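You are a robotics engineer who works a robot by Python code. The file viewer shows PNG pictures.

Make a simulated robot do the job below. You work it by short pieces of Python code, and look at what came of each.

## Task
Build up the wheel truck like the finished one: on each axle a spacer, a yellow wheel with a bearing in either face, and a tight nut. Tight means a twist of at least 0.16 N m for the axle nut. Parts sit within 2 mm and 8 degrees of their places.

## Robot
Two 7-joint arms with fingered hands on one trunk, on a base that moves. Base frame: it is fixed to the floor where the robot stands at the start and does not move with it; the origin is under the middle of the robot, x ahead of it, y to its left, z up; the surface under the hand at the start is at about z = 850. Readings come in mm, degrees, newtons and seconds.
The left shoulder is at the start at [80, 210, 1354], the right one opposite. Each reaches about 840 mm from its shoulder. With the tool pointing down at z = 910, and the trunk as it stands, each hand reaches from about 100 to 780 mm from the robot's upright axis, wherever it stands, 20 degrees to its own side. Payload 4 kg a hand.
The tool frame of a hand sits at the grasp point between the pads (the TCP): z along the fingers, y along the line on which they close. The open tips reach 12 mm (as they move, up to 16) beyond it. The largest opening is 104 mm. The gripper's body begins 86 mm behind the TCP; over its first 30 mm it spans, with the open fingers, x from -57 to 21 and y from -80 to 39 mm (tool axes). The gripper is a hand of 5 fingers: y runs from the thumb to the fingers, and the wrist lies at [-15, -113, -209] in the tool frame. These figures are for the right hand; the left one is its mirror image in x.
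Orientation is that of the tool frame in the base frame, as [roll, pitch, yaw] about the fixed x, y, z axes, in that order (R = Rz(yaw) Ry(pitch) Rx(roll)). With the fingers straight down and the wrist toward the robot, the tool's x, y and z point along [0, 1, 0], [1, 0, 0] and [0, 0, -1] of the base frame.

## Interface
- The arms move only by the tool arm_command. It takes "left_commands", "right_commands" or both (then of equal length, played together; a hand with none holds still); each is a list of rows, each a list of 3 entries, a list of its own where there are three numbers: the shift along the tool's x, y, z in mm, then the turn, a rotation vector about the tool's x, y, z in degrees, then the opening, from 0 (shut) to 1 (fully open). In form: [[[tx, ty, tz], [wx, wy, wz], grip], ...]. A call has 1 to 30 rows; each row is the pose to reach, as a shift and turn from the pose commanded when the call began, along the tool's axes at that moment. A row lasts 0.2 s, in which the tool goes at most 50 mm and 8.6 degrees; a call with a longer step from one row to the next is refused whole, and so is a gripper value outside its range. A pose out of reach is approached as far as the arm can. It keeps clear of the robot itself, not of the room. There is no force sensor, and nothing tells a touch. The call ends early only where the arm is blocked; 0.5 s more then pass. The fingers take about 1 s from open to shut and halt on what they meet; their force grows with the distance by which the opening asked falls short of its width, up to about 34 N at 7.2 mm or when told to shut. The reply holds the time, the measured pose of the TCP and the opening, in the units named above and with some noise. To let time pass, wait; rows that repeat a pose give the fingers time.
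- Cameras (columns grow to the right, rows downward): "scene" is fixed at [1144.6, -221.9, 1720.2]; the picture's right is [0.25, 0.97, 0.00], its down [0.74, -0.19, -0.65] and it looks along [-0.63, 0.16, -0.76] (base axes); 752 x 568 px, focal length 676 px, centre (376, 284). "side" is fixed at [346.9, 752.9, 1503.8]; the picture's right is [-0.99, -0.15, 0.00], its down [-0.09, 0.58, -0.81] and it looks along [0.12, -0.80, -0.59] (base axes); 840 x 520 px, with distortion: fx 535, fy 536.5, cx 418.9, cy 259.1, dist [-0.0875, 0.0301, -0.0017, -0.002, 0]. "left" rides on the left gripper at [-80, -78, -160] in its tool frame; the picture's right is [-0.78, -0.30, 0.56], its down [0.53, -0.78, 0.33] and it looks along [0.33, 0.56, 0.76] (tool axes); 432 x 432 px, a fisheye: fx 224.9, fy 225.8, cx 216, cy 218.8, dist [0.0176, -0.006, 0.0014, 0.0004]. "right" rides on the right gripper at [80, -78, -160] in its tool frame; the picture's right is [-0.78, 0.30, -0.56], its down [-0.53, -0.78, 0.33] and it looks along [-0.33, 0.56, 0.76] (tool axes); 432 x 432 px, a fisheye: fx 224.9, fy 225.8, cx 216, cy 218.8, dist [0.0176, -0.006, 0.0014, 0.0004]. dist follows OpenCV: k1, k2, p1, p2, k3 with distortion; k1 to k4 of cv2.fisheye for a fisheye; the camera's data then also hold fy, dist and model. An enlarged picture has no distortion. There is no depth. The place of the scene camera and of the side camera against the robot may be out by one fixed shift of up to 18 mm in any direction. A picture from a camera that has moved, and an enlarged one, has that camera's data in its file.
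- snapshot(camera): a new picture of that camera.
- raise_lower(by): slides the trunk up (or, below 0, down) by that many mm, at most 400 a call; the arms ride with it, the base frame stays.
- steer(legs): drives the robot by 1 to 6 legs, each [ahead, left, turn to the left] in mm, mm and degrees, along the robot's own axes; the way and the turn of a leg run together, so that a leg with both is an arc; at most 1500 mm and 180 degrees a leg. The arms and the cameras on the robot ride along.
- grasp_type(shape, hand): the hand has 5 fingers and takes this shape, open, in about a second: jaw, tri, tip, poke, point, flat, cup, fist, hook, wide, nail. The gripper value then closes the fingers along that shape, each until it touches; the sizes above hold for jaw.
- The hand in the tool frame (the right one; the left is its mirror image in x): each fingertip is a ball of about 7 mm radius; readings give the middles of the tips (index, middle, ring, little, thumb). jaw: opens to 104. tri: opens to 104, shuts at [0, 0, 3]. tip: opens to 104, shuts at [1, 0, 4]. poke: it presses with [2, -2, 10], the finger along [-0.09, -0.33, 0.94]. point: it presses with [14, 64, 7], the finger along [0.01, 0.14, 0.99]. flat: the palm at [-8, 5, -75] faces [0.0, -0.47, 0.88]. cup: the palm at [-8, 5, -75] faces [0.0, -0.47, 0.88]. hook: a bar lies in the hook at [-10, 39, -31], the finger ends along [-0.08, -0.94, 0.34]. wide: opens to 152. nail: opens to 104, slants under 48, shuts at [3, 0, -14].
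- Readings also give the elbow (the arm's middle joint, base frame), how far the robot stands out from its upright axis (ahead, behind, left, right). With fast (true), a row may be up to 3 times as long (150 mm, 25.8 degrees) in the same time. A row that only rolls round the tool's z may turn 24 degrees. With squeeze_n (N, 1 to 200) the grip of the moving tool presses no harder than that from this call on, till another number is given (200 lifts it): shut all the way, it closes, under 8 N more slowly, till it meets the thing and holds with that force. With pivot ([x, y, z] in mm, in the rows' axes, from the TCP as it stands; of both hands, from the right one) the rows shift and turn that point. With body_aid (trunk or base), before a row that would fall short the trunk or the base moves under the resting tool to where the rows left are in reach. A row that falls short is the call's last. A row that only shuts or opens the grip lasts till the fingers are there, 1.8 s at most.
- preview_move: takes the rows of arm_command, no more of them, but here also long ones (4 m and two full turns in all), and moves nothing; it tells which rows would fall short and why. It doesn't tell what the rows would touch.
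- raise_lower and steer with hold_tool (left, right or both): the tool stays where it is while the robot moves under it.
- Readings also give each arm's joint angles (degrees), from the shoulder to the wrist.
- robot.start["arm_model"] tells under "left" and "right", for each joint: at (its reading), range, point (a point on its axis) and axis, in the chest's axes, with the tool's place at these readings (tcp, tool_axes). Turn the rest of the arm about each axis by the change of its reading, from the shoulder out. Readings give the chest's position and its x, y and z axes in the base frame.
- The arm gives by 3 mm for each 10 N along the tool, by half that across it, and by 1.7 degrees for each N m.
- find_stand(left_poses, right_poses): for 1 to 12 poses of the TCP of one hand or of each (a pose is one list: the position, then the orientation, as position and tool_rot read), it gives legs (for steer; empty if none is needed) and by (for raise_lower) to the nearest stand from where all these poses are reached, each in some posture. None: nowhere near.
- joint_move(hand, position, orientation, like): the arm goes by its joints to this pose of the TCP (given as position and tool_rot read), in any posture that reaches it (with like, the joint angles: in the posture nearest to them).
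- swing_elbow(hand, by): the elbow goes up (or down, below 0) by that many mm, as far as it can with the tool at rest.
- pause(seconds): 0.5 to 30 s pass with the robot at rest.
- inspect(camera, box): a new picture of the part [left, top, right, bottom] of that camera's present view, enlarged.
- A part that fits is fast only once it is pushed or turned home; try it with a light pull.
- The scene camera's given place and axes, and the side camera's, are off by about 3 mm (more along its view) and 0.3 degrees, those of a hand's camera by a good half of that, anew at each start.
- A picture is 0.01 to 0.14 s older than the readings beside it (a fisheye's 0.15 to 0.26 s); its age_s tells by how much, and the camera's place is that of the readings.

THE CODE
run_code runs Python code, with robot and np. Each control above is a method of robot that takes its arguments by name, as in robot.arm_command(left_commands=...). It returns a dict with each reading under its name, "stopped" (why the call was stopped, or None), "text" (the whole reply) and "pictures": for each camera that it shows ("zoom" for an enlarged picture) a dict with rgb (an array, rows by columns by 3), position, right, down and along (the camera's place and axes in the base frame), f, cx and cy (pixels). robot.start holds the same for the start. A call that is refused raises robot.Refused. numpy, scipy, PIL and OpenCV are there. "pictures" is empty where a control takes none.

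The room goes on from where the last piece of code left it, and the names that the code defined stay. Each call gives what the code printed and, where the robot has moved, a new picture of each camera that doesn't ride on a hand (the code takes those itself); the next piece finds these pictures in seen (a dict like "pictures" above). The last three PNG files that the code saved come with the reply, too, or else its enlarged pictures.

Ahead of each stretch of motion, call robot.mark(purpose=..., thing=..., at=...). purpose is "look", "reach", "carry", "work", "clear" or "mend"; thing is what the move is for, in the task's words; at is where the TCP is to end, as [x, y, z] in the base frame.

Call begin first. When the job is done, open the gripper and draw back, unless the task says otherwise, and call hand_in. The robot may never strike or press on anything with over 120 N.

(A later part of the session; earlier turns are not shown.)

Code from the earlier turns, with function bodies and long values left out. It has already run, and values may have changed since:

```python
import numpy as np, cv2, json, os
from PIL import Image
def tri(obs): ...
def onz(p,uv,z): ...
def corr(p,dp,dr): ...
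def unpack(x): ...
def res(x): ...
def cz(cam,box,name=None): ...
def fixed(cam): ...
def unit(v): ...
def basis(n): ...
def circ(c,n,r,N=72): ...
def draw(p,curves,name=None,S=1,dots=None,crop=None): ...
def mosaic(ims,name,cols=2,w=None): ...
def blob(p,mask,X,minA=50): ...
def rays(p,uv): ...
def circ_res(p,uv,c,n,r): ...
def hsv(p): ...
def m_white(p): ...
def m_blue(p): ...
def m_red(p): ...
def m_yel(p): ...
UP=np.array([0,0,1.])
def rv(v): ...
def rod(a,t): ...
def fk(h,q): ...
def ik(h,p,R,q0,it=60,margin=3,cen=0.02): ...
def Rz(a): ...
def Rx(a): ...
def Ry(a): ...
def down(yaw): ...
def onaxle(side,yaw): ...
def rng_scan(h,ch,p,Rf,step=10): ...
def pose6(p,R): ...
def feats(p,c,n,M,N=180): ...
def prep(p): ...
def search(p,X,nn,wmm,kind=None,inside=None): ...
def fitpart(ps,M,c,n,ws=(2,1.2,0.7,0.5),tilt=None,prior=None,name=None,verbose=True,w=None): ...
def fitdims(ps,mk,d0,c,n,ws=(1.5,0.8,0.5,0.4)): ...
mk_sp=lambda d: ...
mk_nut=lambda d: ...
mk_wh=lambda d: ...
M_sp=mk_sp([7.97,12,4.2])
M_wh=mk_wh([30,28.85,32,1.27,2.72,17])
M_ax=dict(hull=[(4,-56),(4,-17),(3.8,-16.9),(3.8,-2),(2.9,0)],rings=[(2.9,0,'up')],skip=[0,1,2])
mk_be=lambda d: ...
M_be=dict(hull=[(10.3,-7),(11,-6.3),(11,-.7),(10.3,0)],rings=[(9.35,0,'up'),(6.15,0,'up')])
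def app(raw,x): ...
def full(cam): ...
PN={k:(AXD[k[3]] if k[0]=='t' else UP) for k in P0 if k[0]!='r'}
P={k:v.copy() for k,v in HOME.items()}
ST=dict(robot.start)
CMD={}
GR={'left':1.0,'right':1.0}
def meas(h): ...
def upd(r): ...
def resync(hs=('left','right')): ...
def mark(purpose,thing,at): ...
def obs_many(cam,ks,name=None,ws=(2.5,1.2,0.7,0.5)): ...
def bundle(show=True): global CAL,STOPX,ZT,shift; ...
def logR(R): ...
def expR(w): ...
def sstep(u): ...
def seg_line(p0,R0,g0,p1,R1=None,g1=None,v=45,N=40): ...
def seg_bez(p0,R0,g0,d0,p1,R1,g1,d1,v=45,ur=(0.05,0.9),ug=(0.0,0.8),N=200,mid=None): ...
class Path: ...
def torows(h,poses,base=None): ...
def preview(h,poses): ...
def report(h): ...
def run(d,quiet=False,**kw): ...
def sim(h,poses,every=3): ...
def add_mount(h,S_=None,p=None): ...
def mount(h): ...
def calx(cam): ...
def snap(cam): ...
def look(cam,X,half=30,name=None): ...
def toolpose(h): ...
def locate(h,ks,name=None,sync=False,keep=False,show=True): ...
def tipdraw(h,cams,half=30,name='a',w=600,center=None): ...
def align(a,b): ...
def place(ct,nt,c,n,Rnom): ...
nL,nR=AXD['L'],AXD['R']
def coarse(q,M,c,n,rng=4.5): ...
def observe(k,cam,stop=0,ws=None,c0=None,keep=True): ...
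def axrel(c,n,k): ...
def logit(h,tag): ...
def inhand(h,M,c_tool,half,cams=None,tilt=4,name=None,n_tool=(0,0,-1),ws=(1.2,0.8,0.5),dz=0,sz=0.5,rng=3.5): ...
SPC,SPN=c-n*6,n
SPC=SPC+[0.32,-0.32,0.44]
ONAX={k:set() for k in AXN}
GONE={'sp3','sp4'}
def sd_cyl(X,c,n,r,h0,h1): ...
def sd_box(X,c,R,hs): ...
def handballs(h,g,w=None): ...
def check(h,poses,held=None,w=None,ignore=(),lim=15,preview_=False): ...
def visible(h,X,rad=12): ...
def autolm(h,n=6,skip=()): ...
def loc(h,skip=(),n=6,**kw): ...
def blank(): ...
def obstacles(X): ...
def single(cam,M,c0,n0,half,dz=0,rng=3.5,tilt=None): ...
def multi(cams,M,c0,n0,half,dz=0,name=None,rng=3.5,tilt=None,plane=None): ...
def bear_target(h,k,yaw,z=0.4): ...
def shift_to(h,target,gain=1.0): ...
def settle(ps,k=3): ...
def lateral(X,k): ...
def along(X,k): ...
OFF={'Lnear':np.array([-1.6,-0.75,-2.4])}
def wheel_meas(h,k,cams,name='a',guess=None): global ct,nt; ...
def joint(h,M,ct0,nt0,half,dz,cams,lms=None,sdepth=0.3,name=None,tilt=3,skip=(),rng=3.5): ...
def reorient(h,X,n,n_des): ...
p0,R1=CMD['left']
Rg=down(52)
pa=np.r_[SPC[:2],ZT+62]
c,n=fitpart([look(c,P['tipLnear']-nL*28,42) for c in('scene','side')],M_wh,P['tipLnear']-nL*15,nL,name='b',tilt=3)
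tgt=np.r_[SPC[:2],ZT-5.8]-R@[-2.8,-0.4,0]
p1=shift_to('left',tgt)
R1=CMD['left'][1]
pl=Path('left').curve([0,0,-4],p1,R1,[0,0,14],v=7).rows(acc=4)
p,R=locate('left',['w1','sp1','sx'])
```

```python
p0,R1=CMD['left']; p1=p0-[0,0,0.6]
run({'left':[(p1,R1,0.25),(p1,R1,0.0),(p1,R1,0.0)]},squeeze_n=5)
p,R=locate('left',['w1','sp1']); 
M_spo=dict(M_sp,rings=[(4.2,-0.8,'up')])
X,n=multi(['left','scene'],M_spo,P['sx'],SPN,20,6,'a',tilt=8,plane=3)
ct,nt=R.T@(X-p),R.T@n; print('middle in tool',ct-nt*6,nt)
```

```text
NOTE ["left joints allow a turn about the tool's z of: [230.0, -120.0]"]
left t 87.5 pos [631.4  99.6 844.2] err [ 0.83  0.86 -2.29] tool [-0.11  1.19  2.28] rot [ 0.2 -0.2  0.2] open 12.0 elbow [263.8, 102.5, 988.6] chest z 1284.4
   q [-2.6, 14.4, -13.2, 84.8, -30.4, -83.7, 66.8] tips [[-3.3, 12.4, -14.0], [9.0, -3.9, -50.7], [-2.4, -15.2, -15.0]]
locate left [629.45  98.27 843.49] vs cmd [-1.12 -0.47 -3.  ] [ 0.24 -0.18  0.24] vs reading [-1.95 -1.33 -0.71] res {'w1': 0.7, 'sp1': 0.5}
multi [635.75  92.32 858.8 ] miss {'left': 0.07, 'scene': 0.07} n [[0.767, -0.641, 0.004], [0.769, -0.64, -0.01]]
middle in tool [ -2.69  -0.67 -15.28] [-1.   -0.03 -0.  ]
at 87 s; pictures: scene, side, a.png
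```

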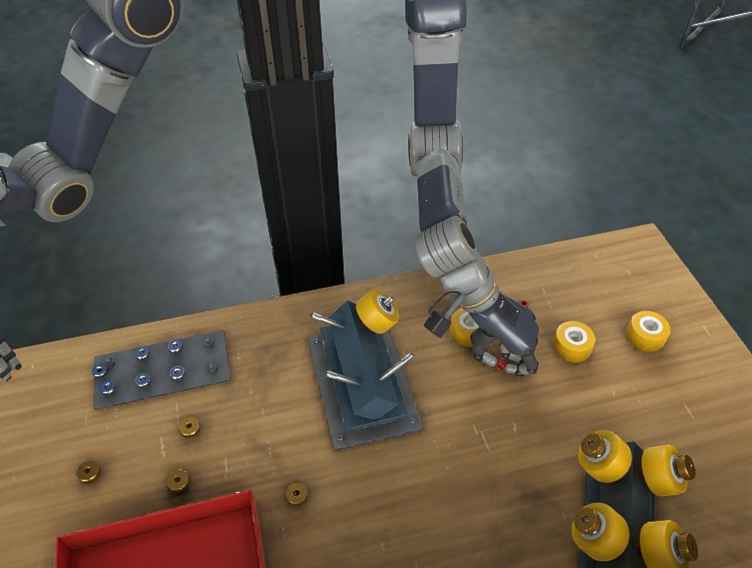

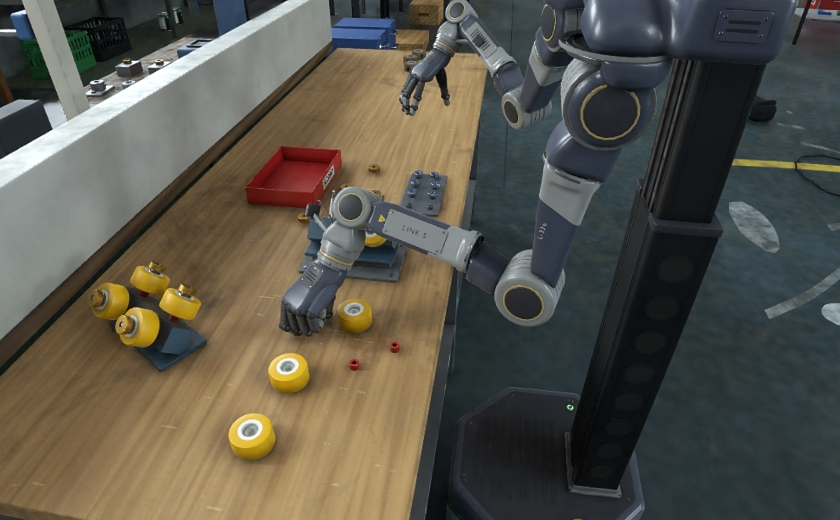

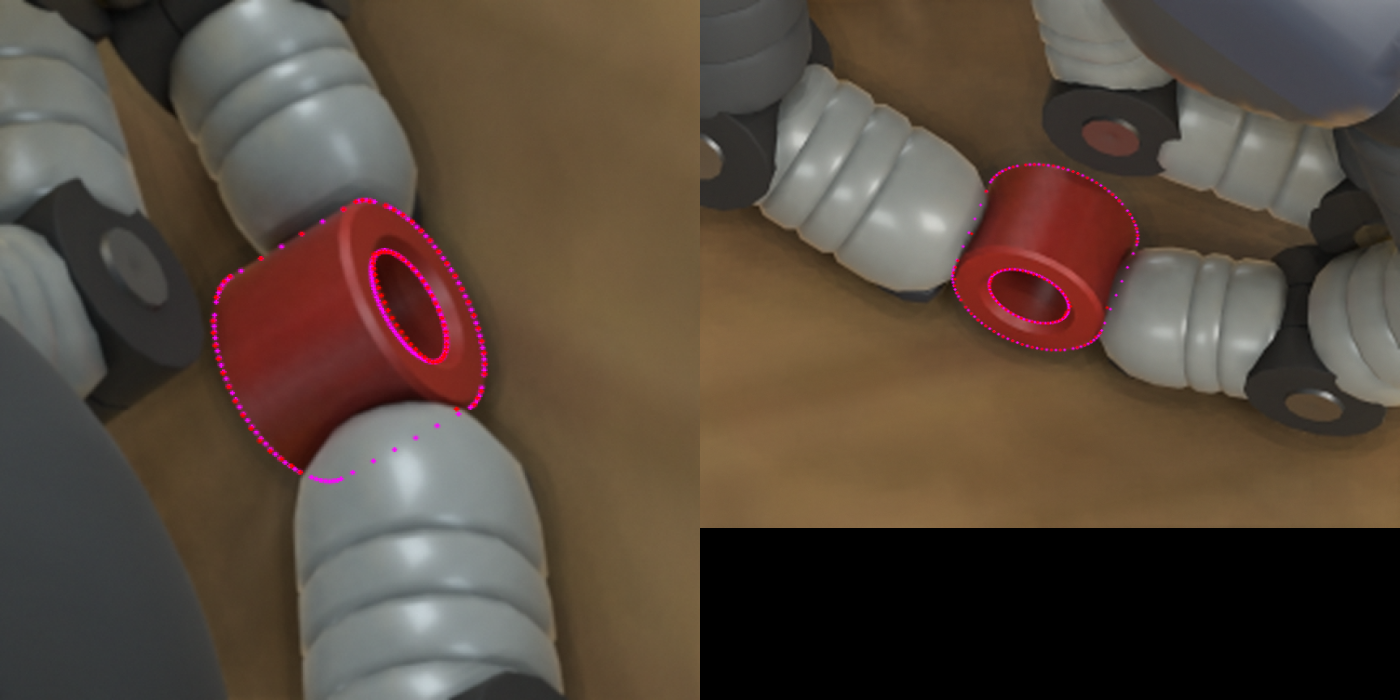

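```python
GONE.add('spx'); tip=P['tipLfar']
pp,Rp=place(ct,nt,tip+nL*6,-nL,onaxle('R',0)); pp=pp-OFF['Lnear']
pl=Path('left').by([0,0,16],v=8).curve([0,0,110],pp+nL*14,Rp,nL*60,v=30,ur=(0.1,0.95)).line(pp,v=6).rows(acc=7)
check('left',pl,w=16,lim=20); print(preview('left',pl))
```

```text
left 19 rows; ik err 0.0 joint use 0.88 end q [-48.  34.  14.  74. -63. -90.  11.] elbow [ 307.  -18. 1025.] | near (mm,row,ball): {'table': (-12.8, 0, 1), 'w1': (17.5, 0, 8), 'tipLfar': (13.7, 18, 1)}
every row is in reach
left fingertips at the last pose, as now bent (base frame): [[667.0, -45.0, 982.0], [650.0, -62.0, 1016.0], [647.0, -57.0, 1033.0], [645.0, -53.0, 1045.0], [640.0, -45.0, 983.0]]
at 87 s; pictures: scene, side
```

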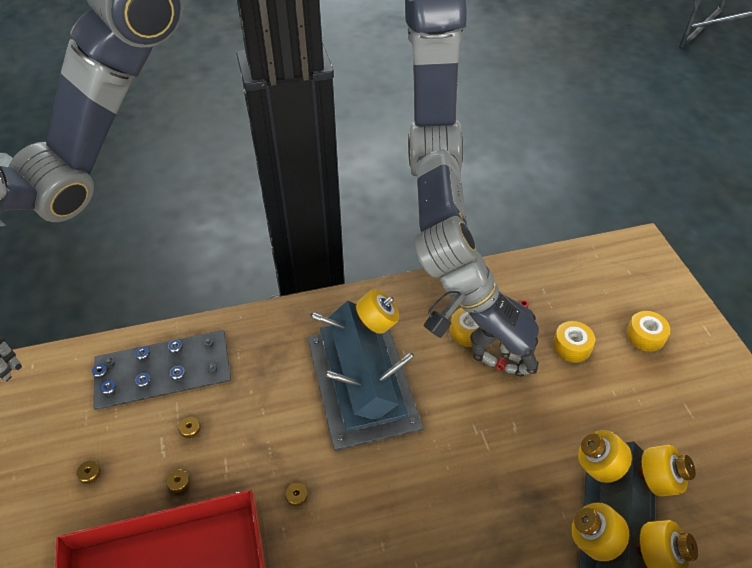

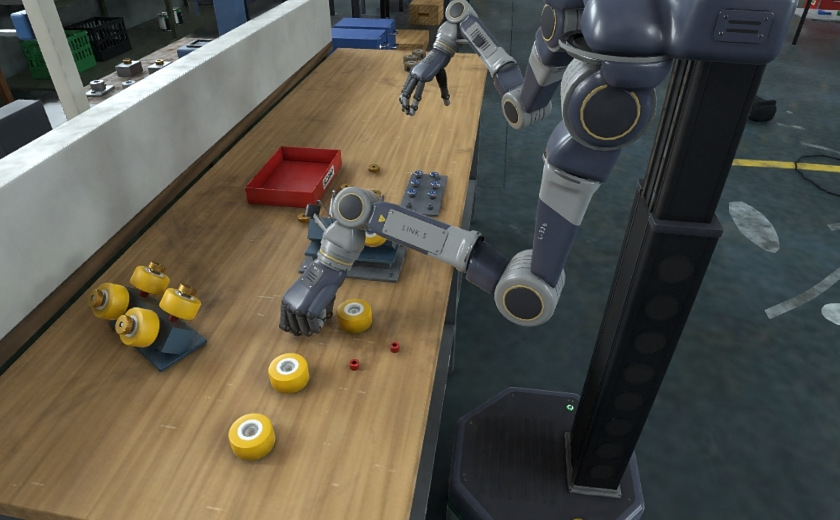

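```python
mark('mend','spacer',pp-nL*45)
run({'left':settle(pl)}); logit('left','spx pre Lfar')
f=snap('left'); Image.fromarray(f['rgb']).resize((600,600)).save('c.png')
p,R=loc('left'); c0=p+R@ct
ims=[draw(q,[feats(q,c0,R@nt,M_spo)[0],feats(q,tip,nL,M_ax)[0]]) for q in [look(c,c0+nL*3,26) for c in('left','scene','side')] if q]
mosaic(ims,'a',cols=3,w=620)
```

```text
NOTE ["left joints allow a turn about the tool's z of: [140.0, -70.0]"]
left t 92.0 pos [655.  -32.7 974.4] err [-0.65  0.82 -0.22] tool [ 0.45 -0.64  0.73] rot [-0.33 -0.4  -0.14] open 10.1 elbow [370.8, 62.4, 1031.7] chest z 1284.0
   q [-17.4, 36.8, -35.5, 74.9, -37.3, -103.1, 23.0] tips [[-2.8, 12.4, -12.8], [8.8, -2.6, -56.5], [-3.1, -13.6, -15.7]]
spx pre Lfar chest [132.4, -112.2, 1284.0] [0.0022, -0.0015, 1.0]
locate left [655.46 -32.36 973.71] vs cmd [-0.18  1.16 -0.92] [-0.37 -0.33 -0.08] vs reading [ 0.46  0.34 -0.69] res {'tipRfar': 0.2, 'w3': 0.8, 'w4': 0.7}
at 92 s; pictures: scene, side, c.png, a.png
```

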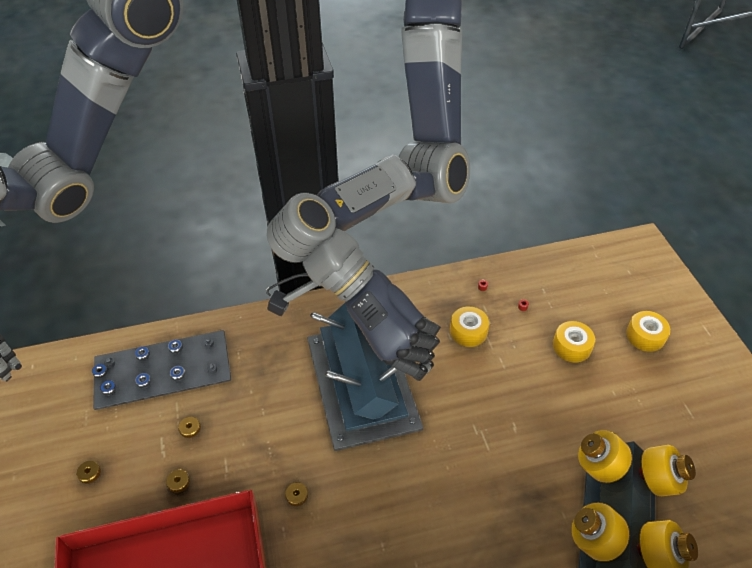

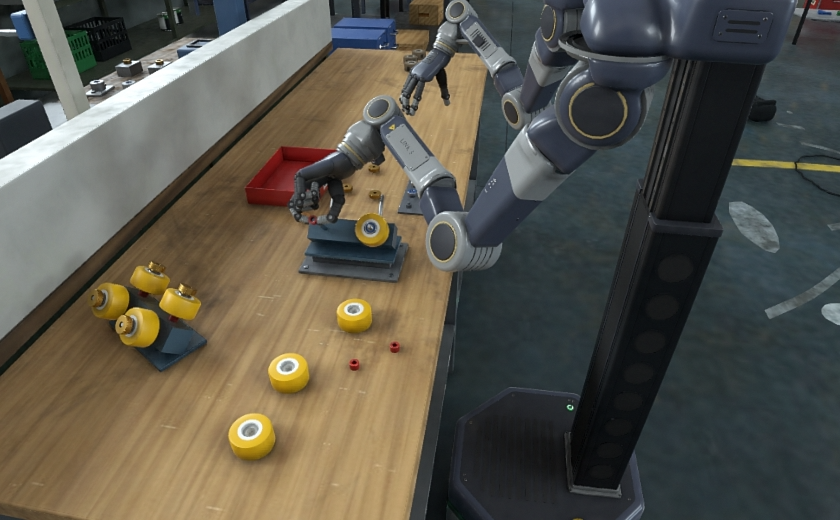

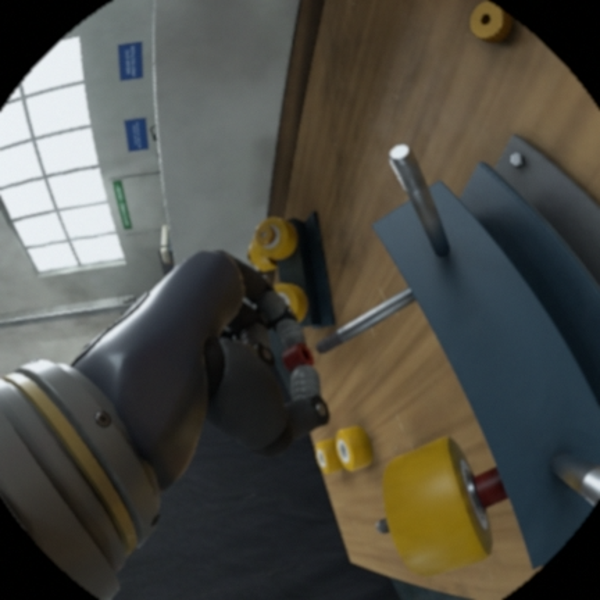

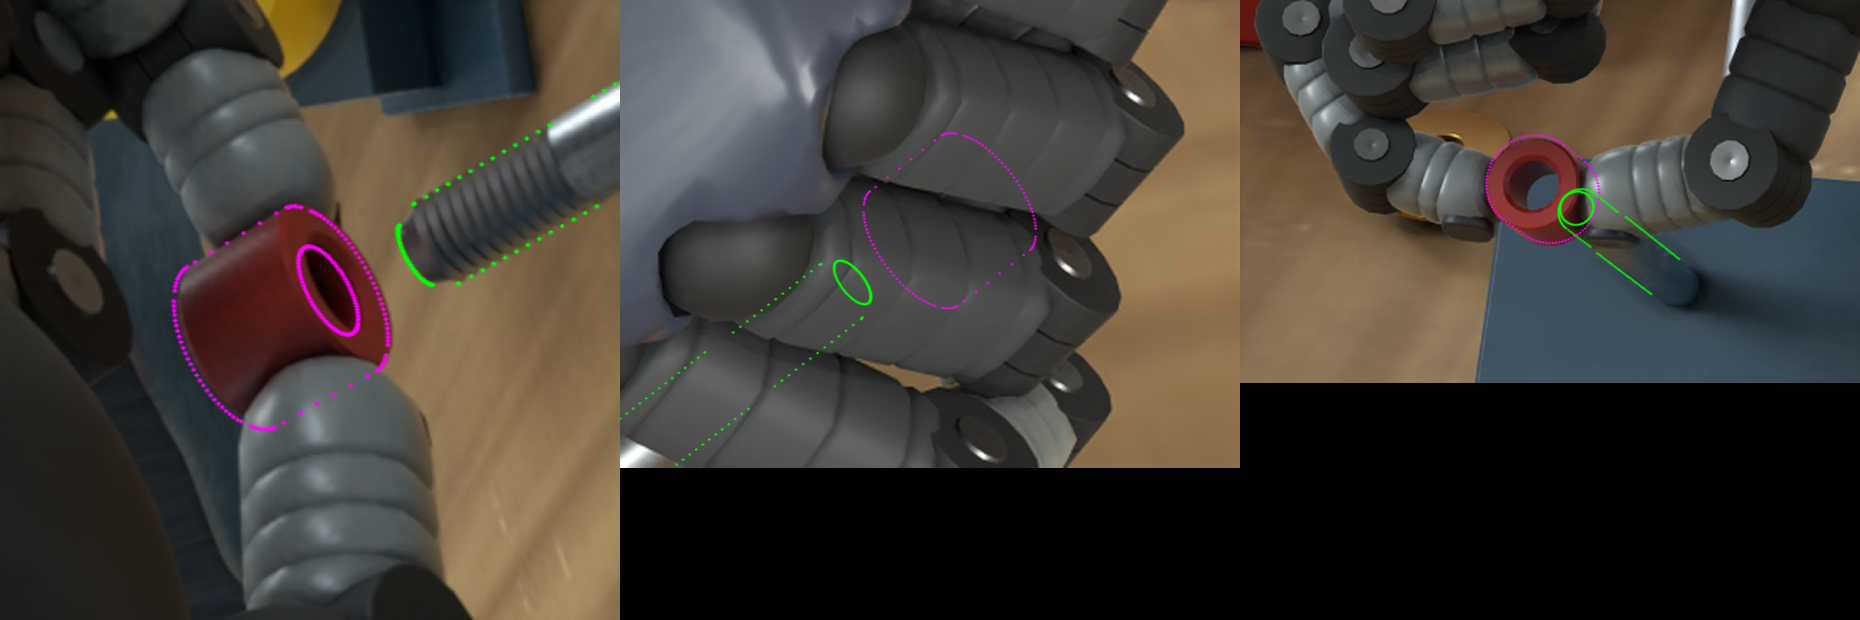

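```python
X,n,ct,nt=joint('left',M_spo,ct,nt,20,6,['side'],lms=['tipLfar','tipRfar','w3','w4'],name='b',tilt=6,sdepth=0.6); axrel(X,-n,'tipLfar')
p1,R1=reorient('left',X,-n,nL); corr_=-lateral(X,'tipLfar'); d=along(X,'tipLfar')
run({'left':settle(Path('left').line(p1+corr_-nL*(d-2.5),R1,v=3).by(-nL*15,v=3.5).rows(acc=3),2)})
X,n,c_,n_=joint('left',M_spo,ct,nt,20,6,['side'],lms=['tipRfar','w3','w4'],name='a',tilt=6,sdepth=0.6); axrel(X,-n,'tipLfar')
pl=Path('left').by(-nL*34).rows(); check('left',pl,w=16,lim=20,ignore=('tipLfar',))
```

```text
joint [654.98 -49.23 978.  ] sig [0.07 0.12 0.08] in tool [ -9.01  -0.51 -14.8 ] [-1.   -0.01  0.01] tool-cmd [-0.33  1.11 -0.8 ] 
   lm {'tipLfar': 0.9, 'tipRfar': 0.2, 'w3': 0.3, 'w4': 0.4} part [ 0.  -0.   0.7  0.1 -0.1]
rel to tipLfar along 8.22 x 1.52 cross 0.61 tilt x -1.4 cross -0.3
NOTE ["left joints allow a turn about the tool's z of: [130.0, -70.0]"]
left t 93.9 pos [654.3 -48.4 959.2] err [-0.05  0.23 -1.13] tool [-0.63 -0.05  0.96] rot [-0.22 -0.26 -0.07] open 10.9 elbow [367.9, 55.6, 1037.4] chest z 1284.5
   q [-19.8, 37.4, -35.2, 71.5, -36.1, -102.3, 25.0] tips [[-2.7, 11.8, -14.5], [8.8, -2.6, -56.5], [-1.1, -13.3, -15.3]]
joint [653.01 -64.51 963.75] sig [0.09 0.14 0.09] in tool [ -8.45  -0.7  -14.55] [-1.   -0.03  0.07] tool-cmd [-0.62  0.34 -1.  ] 
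   lm {'tipRfar': 0.7, 'w3': 1.2, 'w4': 0.8} part [-0.5 -0.4  0.6  0.9  0.7]
rel to tipLfar along -12.66 x -0.45 cross -0.12 tilt x 1.4 cross -3.6
left 3 rows; ik err 0.0 joint use 0.88 end q [-29.  37. -25.  63. -41. -98.  27.] elbow [ 361.   24. 1036.] | near (mm,row,ball): {'block': (5.1, 2, 1)}
at 94 s; pictures: scene, side, b.png, a.png
```

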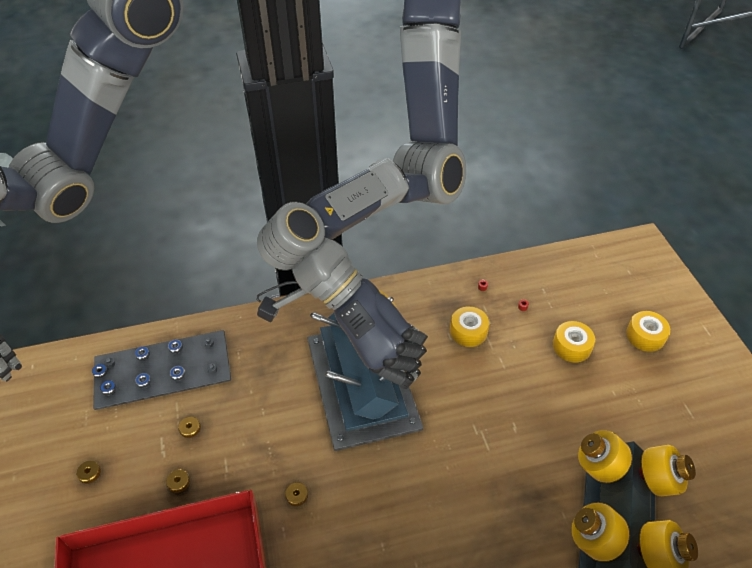

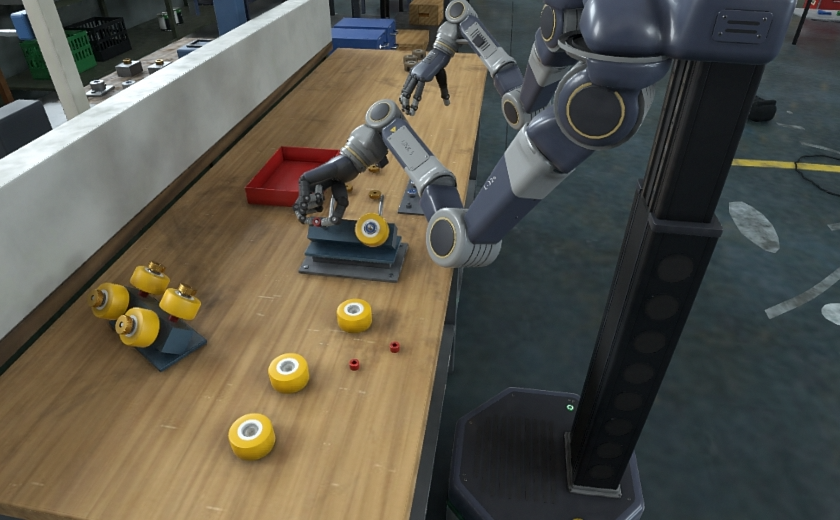

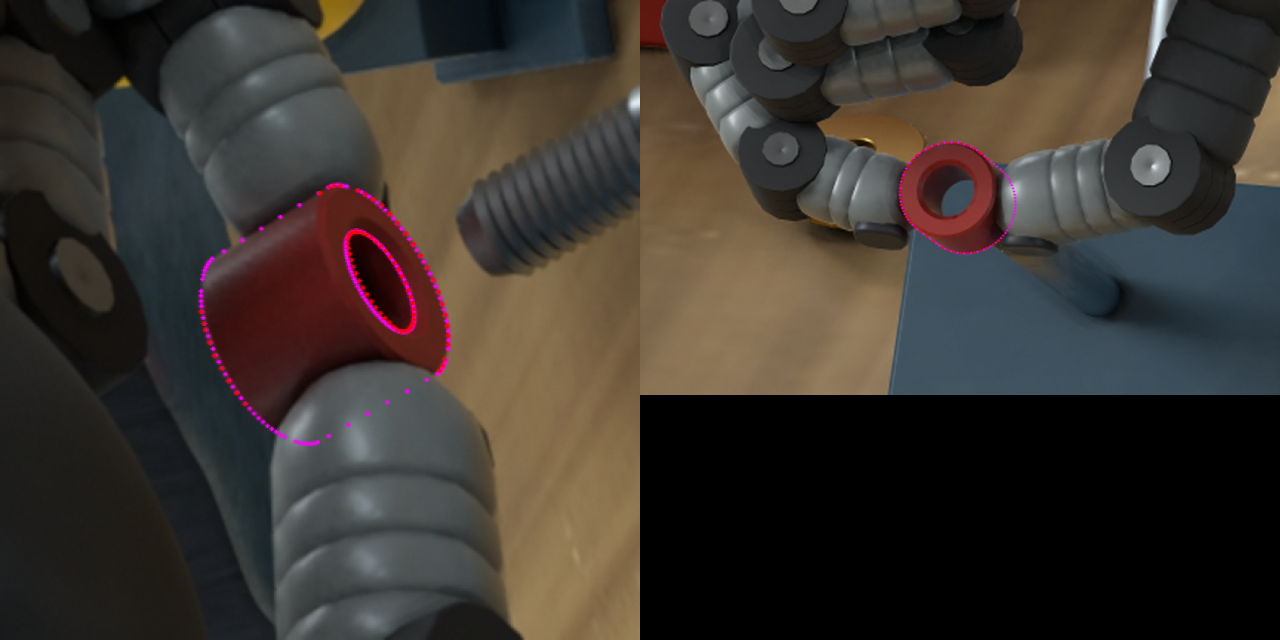

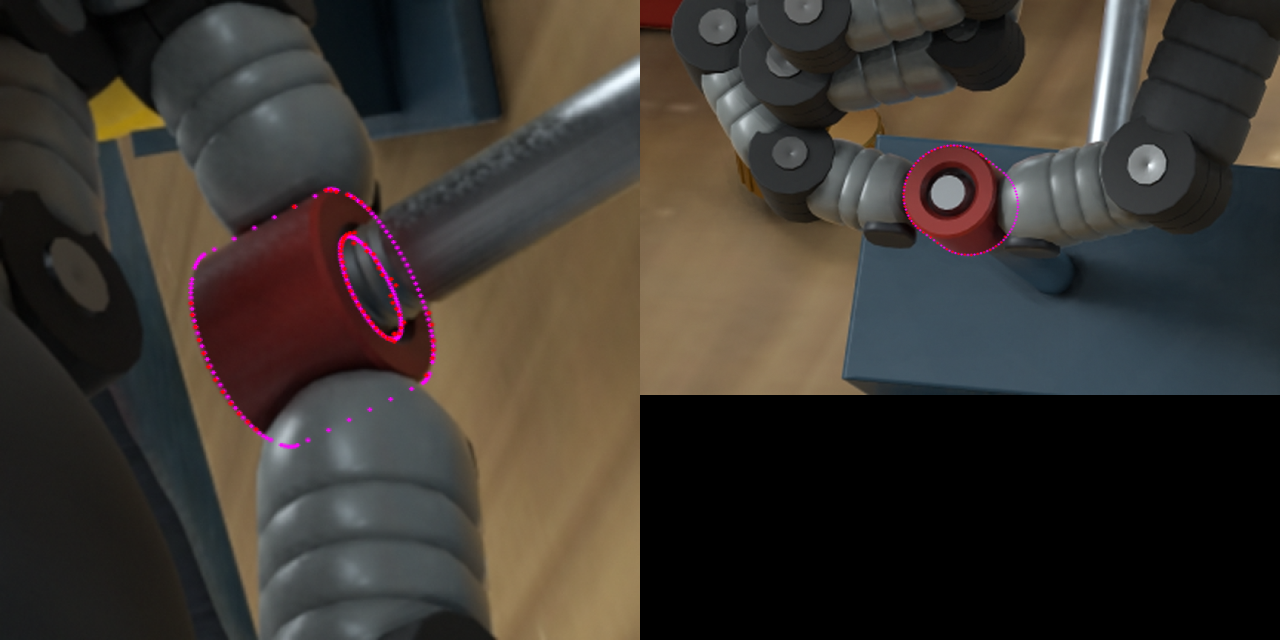

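```python
p0,R1=CMD['left']; p1=p0-nL*30
run({'left':settle(Path('left').line(p1,v=12).rows(),1)+[(p1,R1,0.27)]},quiet=True)
ONAX['tipLfar'].add('sp')
OFF['b']=np.array([0.1,-0.2,0.5])
pg,Rg=bear_target('left','b6',-45); pg=pg-OFF['b']
zt_=R1[:,2]
pl=Path('left').by(-zt_*30+nL*5,v=18).curve(-zt_*30+[0,0,60],pg+[0,0,45],Rg,[0,0,130],g=0.4,ur=(0.1,0.9)).rows()
check('left',pl,w=27,lim=20)
mark('reach','bearing',pg)
run({'left':pl},quiet=True)
r=upd(robot.grasp_type(shape='tri',hand='left')); GR['left']=1.0
pl=Path('left').line(pg+[0,0,25],g=0.4,v=7).line(pg,g=0.35,v=10).rows()
run({'left':settle(pl)}); logit('left','at b6')
p,R=loc('left',keep=True); print('bearing top in tool',R.T@(P['b6']-p))
c,n=fitpart([look(c,P['tipLfar']-nL*50,26) for c in('scene','side')],dict(M_sp,rings=[]),P['tipLfar']-nL*49,nL,name='b'); axrel(c,n,'tipLfar')
```

```text
NOTE ["left joints allow a turn about the tool's z of: [120.0, -60.0]"]
left 15 rows; ik err 0.1 joint use 0.91 end q [-63.  33.   1.  72. -11. -71.  18.] elbow [ 277.  -37. 1023.] | near (mm,row,ball): {'block': (10.0, 0, 1), 'tipLfar': (6.8, 1, 0)}
NOTE ["left joints allow a turn about the tool's z of: [110.0, -90.0]"]
NOTE ["left joints allow a turn about the tool's z of: [100.0, -80.0]"]
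left t 103.2 pos [ 476.4 -378.7  872.5] err [-1.46 -0.57  1.51] tool [-1.44 -0.62 -1.5 ] rot [-0.2 -0.2  0.1] open 37.1 elbow [317.0, -2.7, 1022.8] chest z 1284.5
   q [-47.0, 33.0, -26.8, 67.5, -3.1, -64.0, 29.6] tips [[-7.8, 26.6, 4.2], [9.5, 25.9, 3.1], [-0.1, -26.5, 3.3]]
at b6 chest [131.7, -113.4, 1284.5] [0.0019, -0.002, 1.0]
locate left [ 477.36 -378.08  871.5 ] vs cmd [-0.5   0.05  0.51] [-0.32 -0.21  0.06] vs reading [ 0.96  0.62 -1.  ] res {'b6': 0.2, 'b7': 0.4, 'b2': 0.3, 'b8': 0.6, 'b4': 0.3, 'n4': 0.7}
bearing top in tool [0.25 1.4  0.42]
fit [653.42 -89.7  937.76] [-0.0, 0.707, 0.707] n [85, 71] med 0.039 sig [0.05 0.06 0.07 0.   0.  ]
rel to tipLfar along -48.85 x -0.03 cross 0.46 tilt x -0.0 cross 0.0
at 103 s; pictures: scene, side, b.png
```

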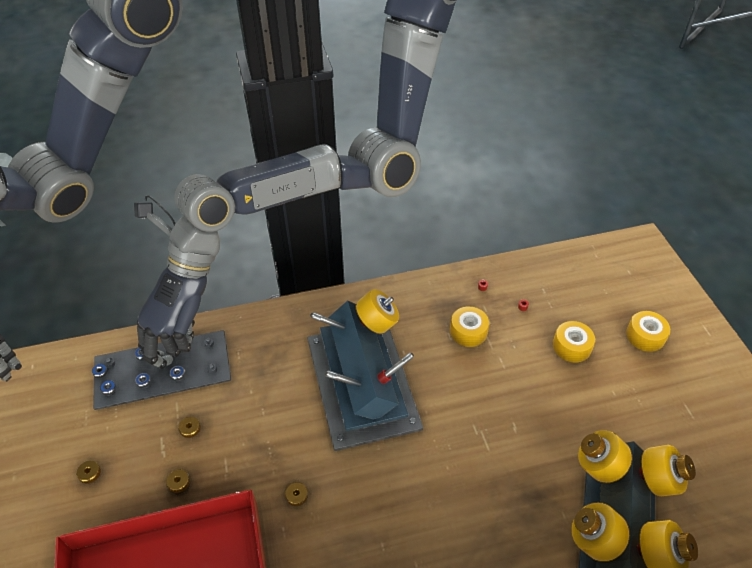

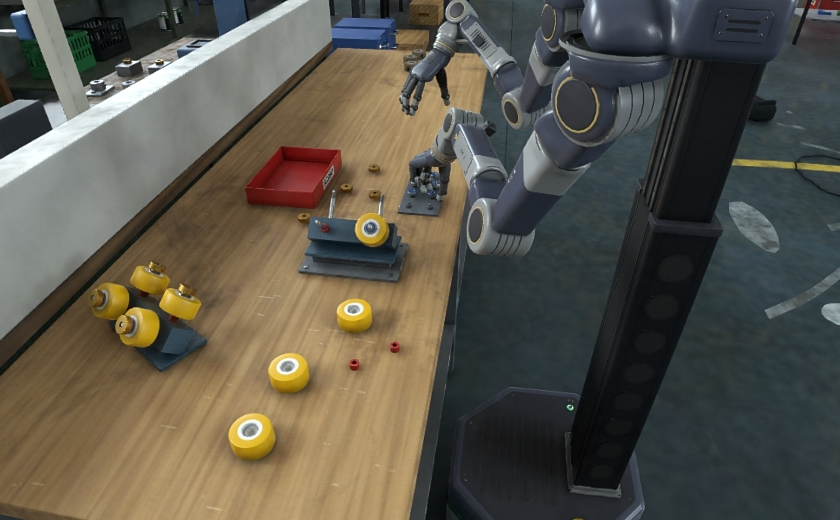

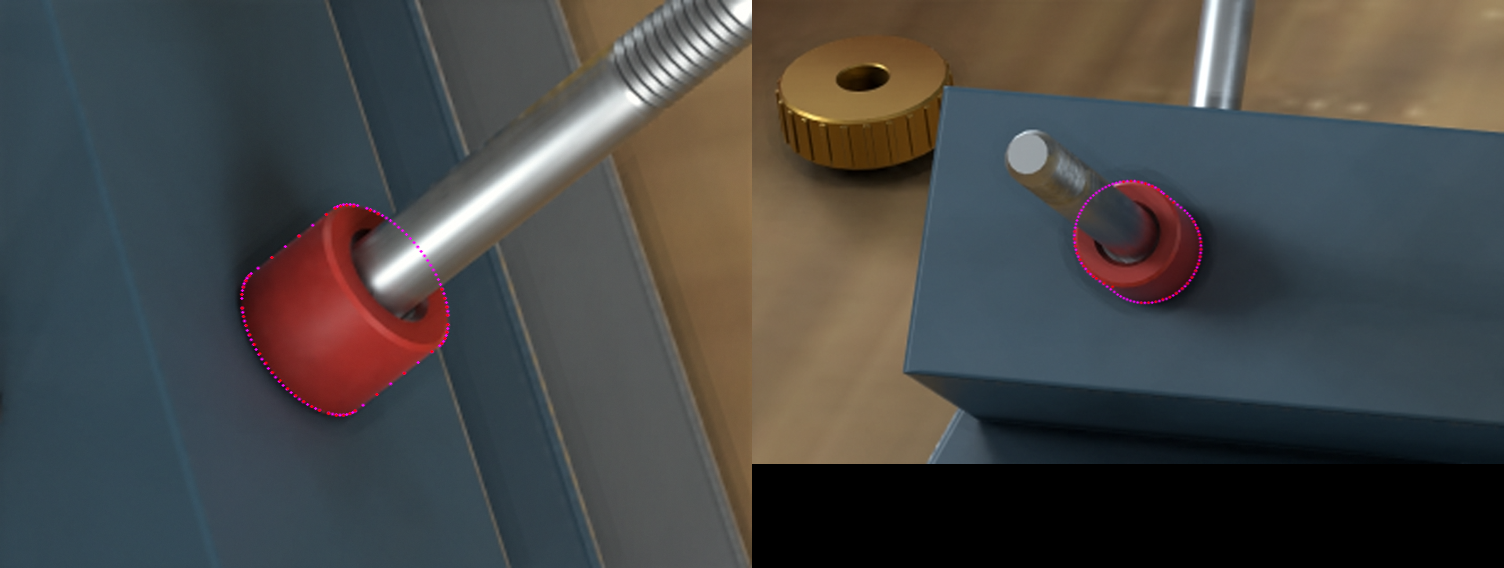

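```python
def close_on(h,sq,g1=None):
    p0,R1=CMD[h]; run({h:([(p0,R1,g1)] if g1 else [])+[(p0,R1,0.0),(p0,R1,0.0)]},squeeze_n=sq,quiet=True); print('opening',ST[h+'_opening'],[ST[h+'_fingertips'][i] for i in(0,1,4)])
_run0=run
def run(d,quiet=False,**kw):
    n=max(len(v) for v in d.values()); d={h:list(v)+[v[-1]]*(n-len(v)) for h,v in d.items()}
    k=int(np.ceil(n/30)); m=int(np.ceil(n/k)); ok=True
    for i in range(0,n,m):
        r=robot.arm_command(**{h+'_commands':torows(h,v[i:i+m]) for h,v in d.items()},**kw); upd(r); run.last=r
        for h,v in d.items(): CMD[h]=(v[i:i+m][-1][0].copy(),v[i:i+m][-1][1].copy()); GR[h]=v[i:i+m][-1][2]
        extra=[l for l in r['text'].split('\n') if l.split(':')[0] not in robot.start and 'joints allow' not in l]
        if extra: print('NOTE',extra)
        if r.get('stopped'): ok=False; break
    if not quiet:
        for h in d: report(h)
    if not ok: raise RuntimeError('stopped: '+str(r['stopped']))
    return ok
close_on('left',8,0.30); GONE.add('b6')
p,R=loc('left',keep=True); loc('right',show=False)
X,n=multi(['left','right'],M_be,P['b6'],UP,22,3,'b',tilt=3,plane=1)
ct,nt=R.T@(X-p),R.T@n; print('in tool',ct,nt)
assert -1.3<ct[2]<1.6
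tip=P['tipLfar']
pp,Rp=place(ct,nt,tip+nL*11.5,nL,onaxle('L',0)); pp=pp-np.array([-1.2,-0.4,-2.2])
pl=Path('left').by([0,0,10],v=6).curve([0,0,210],pp+nL*14,Rp,nL*100+[0,0,30],v=40,ur=(0.1,0.9)).line(pp,v=6).rows(acc=9)
check('left',pl,held=(ct,nt,11,7),w=22,ignore=('b2','b7'),lim=25)
mark('carry','bearing',pp-nL*52)
run({'left':settle(pl)}); logit('left','b pre Lfar')
X,n,ct,nt=joint('left',M_be,ct,nt,22,3,['scene'],name='a',sdepth=0.6); axrel(X,n,'tipLfar')
```

```text
opening 16.9 [[-8.2, 13.7, 3.3], [8.9, 16.3, 3.8], [-0.1, -16.6, 2.9]]
locate left [ 477.31 -378.04  871.57] vs cmd [-0.55  0.09  0.57] [-0.3  -0.21  0.07] vs reading [ 0.91  0.66 -0.93] res {'b7': 0.3, 'b2': 0.4, 'b8': 0.7, 'b4': 0.2, 'n4': 0.6}
multi [ 478.92 -378.67  871.14] miss {'left': 0.02, 'right': 0.02} n [[0.02, 0.025, 0.999], [0.019, 0.023, 1.0]]
in tool [0.7  1.58 0.43] [ 0.03  0.   -1.  ]
left 21 rows; ik err 0.0 joint use 0.78 end q [  3.  16.  -1.  97.  37. -72.  15.] elbow [271. 100. 991.] | near (mm,row,ball): {'table': (10.9, 0, 1), 'b3': (24.1, 0, 3), 'tipLfar': (8.3, 20, 56)}
left t 110.6 pos [652.2 -47.8 981.7] err [-0.87 -0.64 -2.05] tool [ 0.94 -0.87  1.93] rot [ 0.03 -0.1  -0.07] open 15.2 elbow [267.3, 89.7, 988.9] chest z 1285.7
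   q [-7.4, 15.3, 10.3, 97.7, 35.2, -72.5, 13.4] tips [[-8.5, 14.5, 4.6], [7.4, 14.3, 2.6], [-1.2, -15.0, 2.9]]
b pre Lfar chest [132.0, -111.9, 1285.7] [0.0021, -0.0011, 1.0]
joint [653.62 -49.08 981.2 ] sig [0.09 0.08 0.15] in tool [-0.06  1.81  0.27] [ 0. -0. -1.] tool-cmd [-1.26 -1.7  -2.4 ] 
   lm {'w1': 0.1, 'n1': 0.4, 'n2': 0.7, 'n3': 0.5, 'n4': 0.1} part [-0.   0.  -0.6 -0.1  0.1]
rel to tipLfar along 10.59 x 0.17 cross -1.54 tilt x -0.2 cross -1.3
at 111 s; pictures: scene, side, b.png, a.png
```

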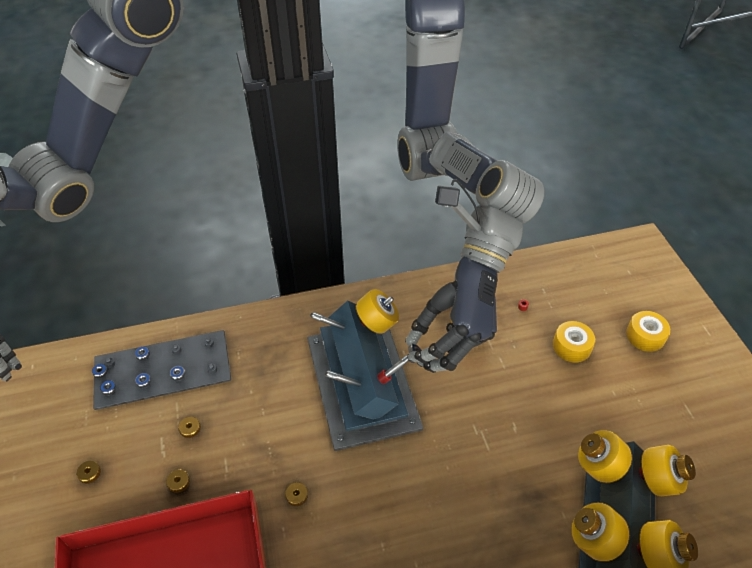

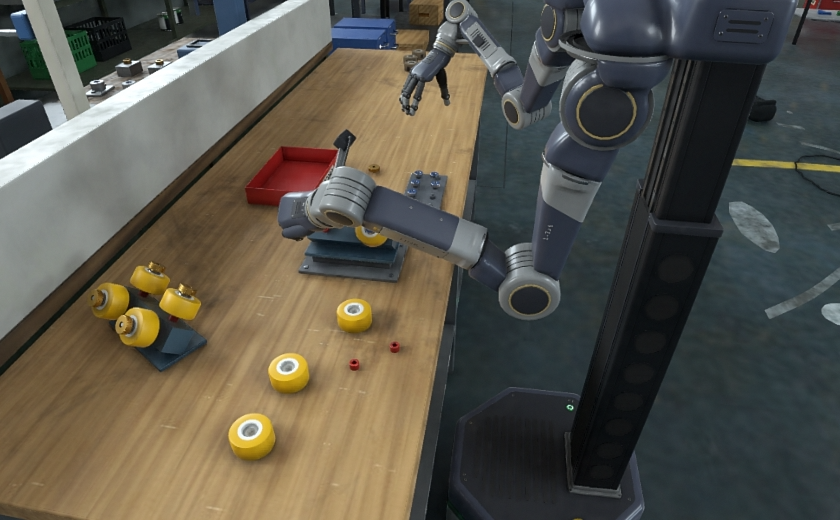

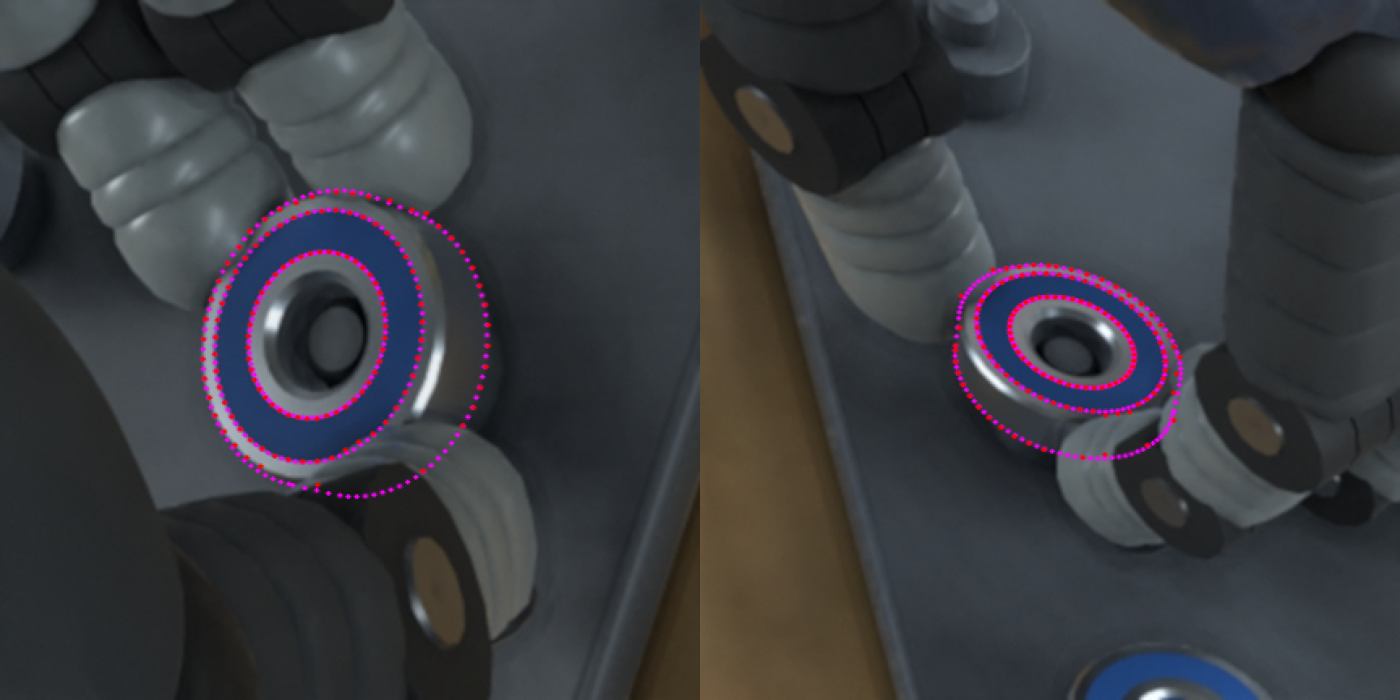

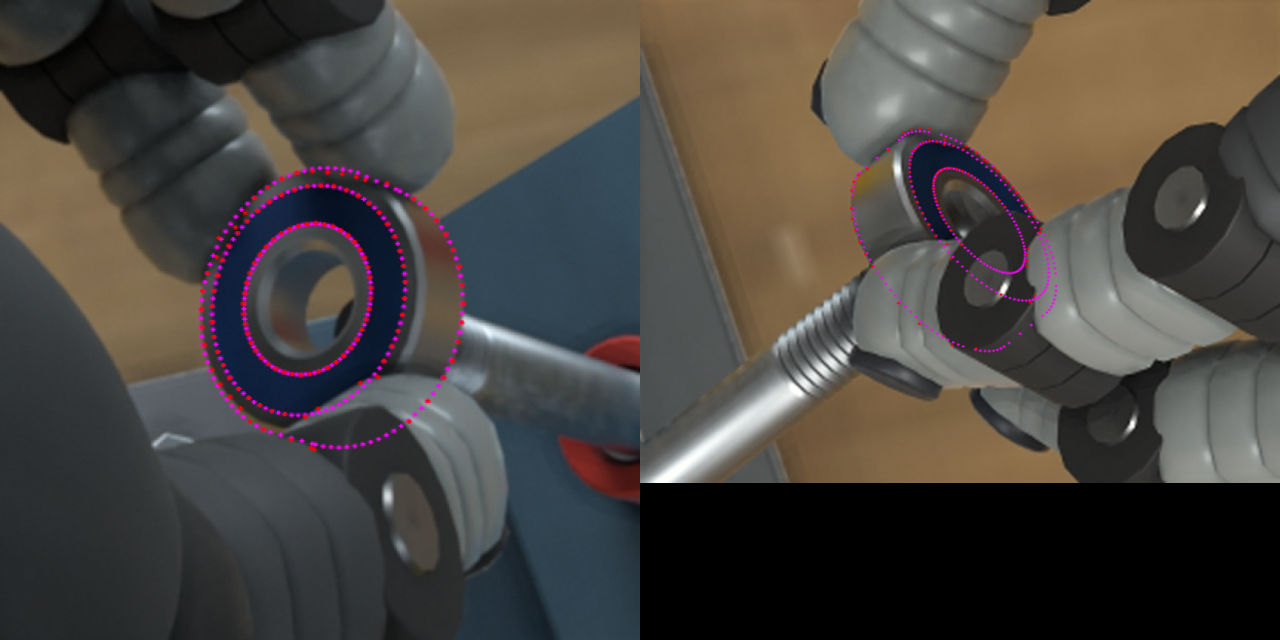

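```python
def thread(h,k,X,n,lead,end,gain=0.9):
    a=PN[k]; p0,R1=CMD[h]; corr_=-lateral(X-n*lead*0.7,k)*gain; d=along(X,k)
    s1=max(0.5,d-lead-2.0)
    run({h:settle(Path(h).line(p0+corr_-a*s1,v=3).by(-a*9,v=3.5).by(-a*(d-s1-9-end),v=12).rows(acc=5),2)},quiet=True)
thread('left','tipLfar',X,n,7,-40.5)
X,n,c_,n_=joint('left',M_be,ct,nt,22,3,['scene'],name='a',sdepth=0.8); axrel(X,n,'tipLfar')
assert along(X,'tipLfar')<-35
p0,R1=CMD['left']; mark('clear','bearing',p0+nL*55)
run({'left':[(p0,R1,0.31)]},quiet=True); ONAX['tipLfar'].add('b_in')
pg,Rg=bear_target('left','b2',-45,z=0.8); pg=pg-np.array([-0.3,0,0.5])
pl=Path('left').by(nL*52,v=25).curve(nL*50+[0,0,50],pg+[0,0,16],Rg,[0,0,210],g=0.35).line(pg,v=7).rows()
check('left',pl,lim=20)
mark('reach','bearing',pg)
run({'left':settle(pl)}); logit('left','at b2')
p,R=loc('left',keep=True); print('bearing top in tool',R.T@(P['b2']-p))
c,n=fitpart([look(c,P['tipLfar']-nL*46,22) for c in('scene','side')],M_be,P['tipLfar']-nL*42,nL,name='b',tilt=5); axrel(c,n,'tipLfar')
```

```text
joint [653.43 -82.93 945.81] sig [0.08 0.06 0.13] in tool [ 0.55  1.58 -0.51] [ 0.01  0.02 -1.  ] tool-cmd [-1.05 -1.31 -0.89] 
   lm {'tipLfar': 0.2, 'n1': 0.3, 'n2': 0.6, 'n3': 0.5, 'n4': 0.5} part [ 0.1  0.  -0.6  0.2  0.1]
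rel to tipLfar along -38.37 x -0.02 cross -0.45 tilt x 1.0 cross -1.1
left 18 rows; ik err 0.0 joint use 0.75 end q [-41.  39. -31.  59.   4. -60.  26.] elbow [ 350.  -10. 1043.] | near (mm,row,ball): {'block': (15.9, 0, 1), 'tipLfar': (10.2, 1, 0), 'b2': (5.3, 17, 0), 'b3': (8.6, 17, 1), 'table': (8.4, 17, 1)}
left t 118.8 pos [ 527.9 -379.6  873.4] err [-0.32 -1.25  1.99] tool [-1.11  0.68 -1.98] rot [-0.4 -0.2  0.3] open 36.1 elbow [333.1, -10.9, 1038.0] chest z 1284.4
   q [-44.3, 37.7, -24.3, 60.1, 1.0, -59.9, 23.0] tips [[-9.0, 25.3, 3.7], [8.5, 25.2, 3.6], [1.2, -26.1, 3.5]]
at b2 chest [131.7, -113.7, 1284.4] [0.002, -0.002, 1.0]
locate left [ 528.05 -378.65  872.4 ] vs cmd [-0.17 -0.3   0.99] [-0.37 -0.19  0.29] vs reading [ 0.15  0.95 -1.  ] res {'b7': 0.4, 'b2': 0.2, 'b3': 0.2, 'b8': 0.4, 'b4': 0.2, 'n4': 0.9}
bearing top in tool [0.12 0.49 1.29]
fit [653.32 -84.81 942.74] [0.002, 0.707, 0.708] n [229, 241] med 0.027 sig [0.03 0.03 0.04 0.35 0.37]
rel to tipLfar along -41.87 x -0.14 cross 0.39 tilt x 0.1 cross -0.0
at 119 s; pictures: scene, side, a.png, b.png
```

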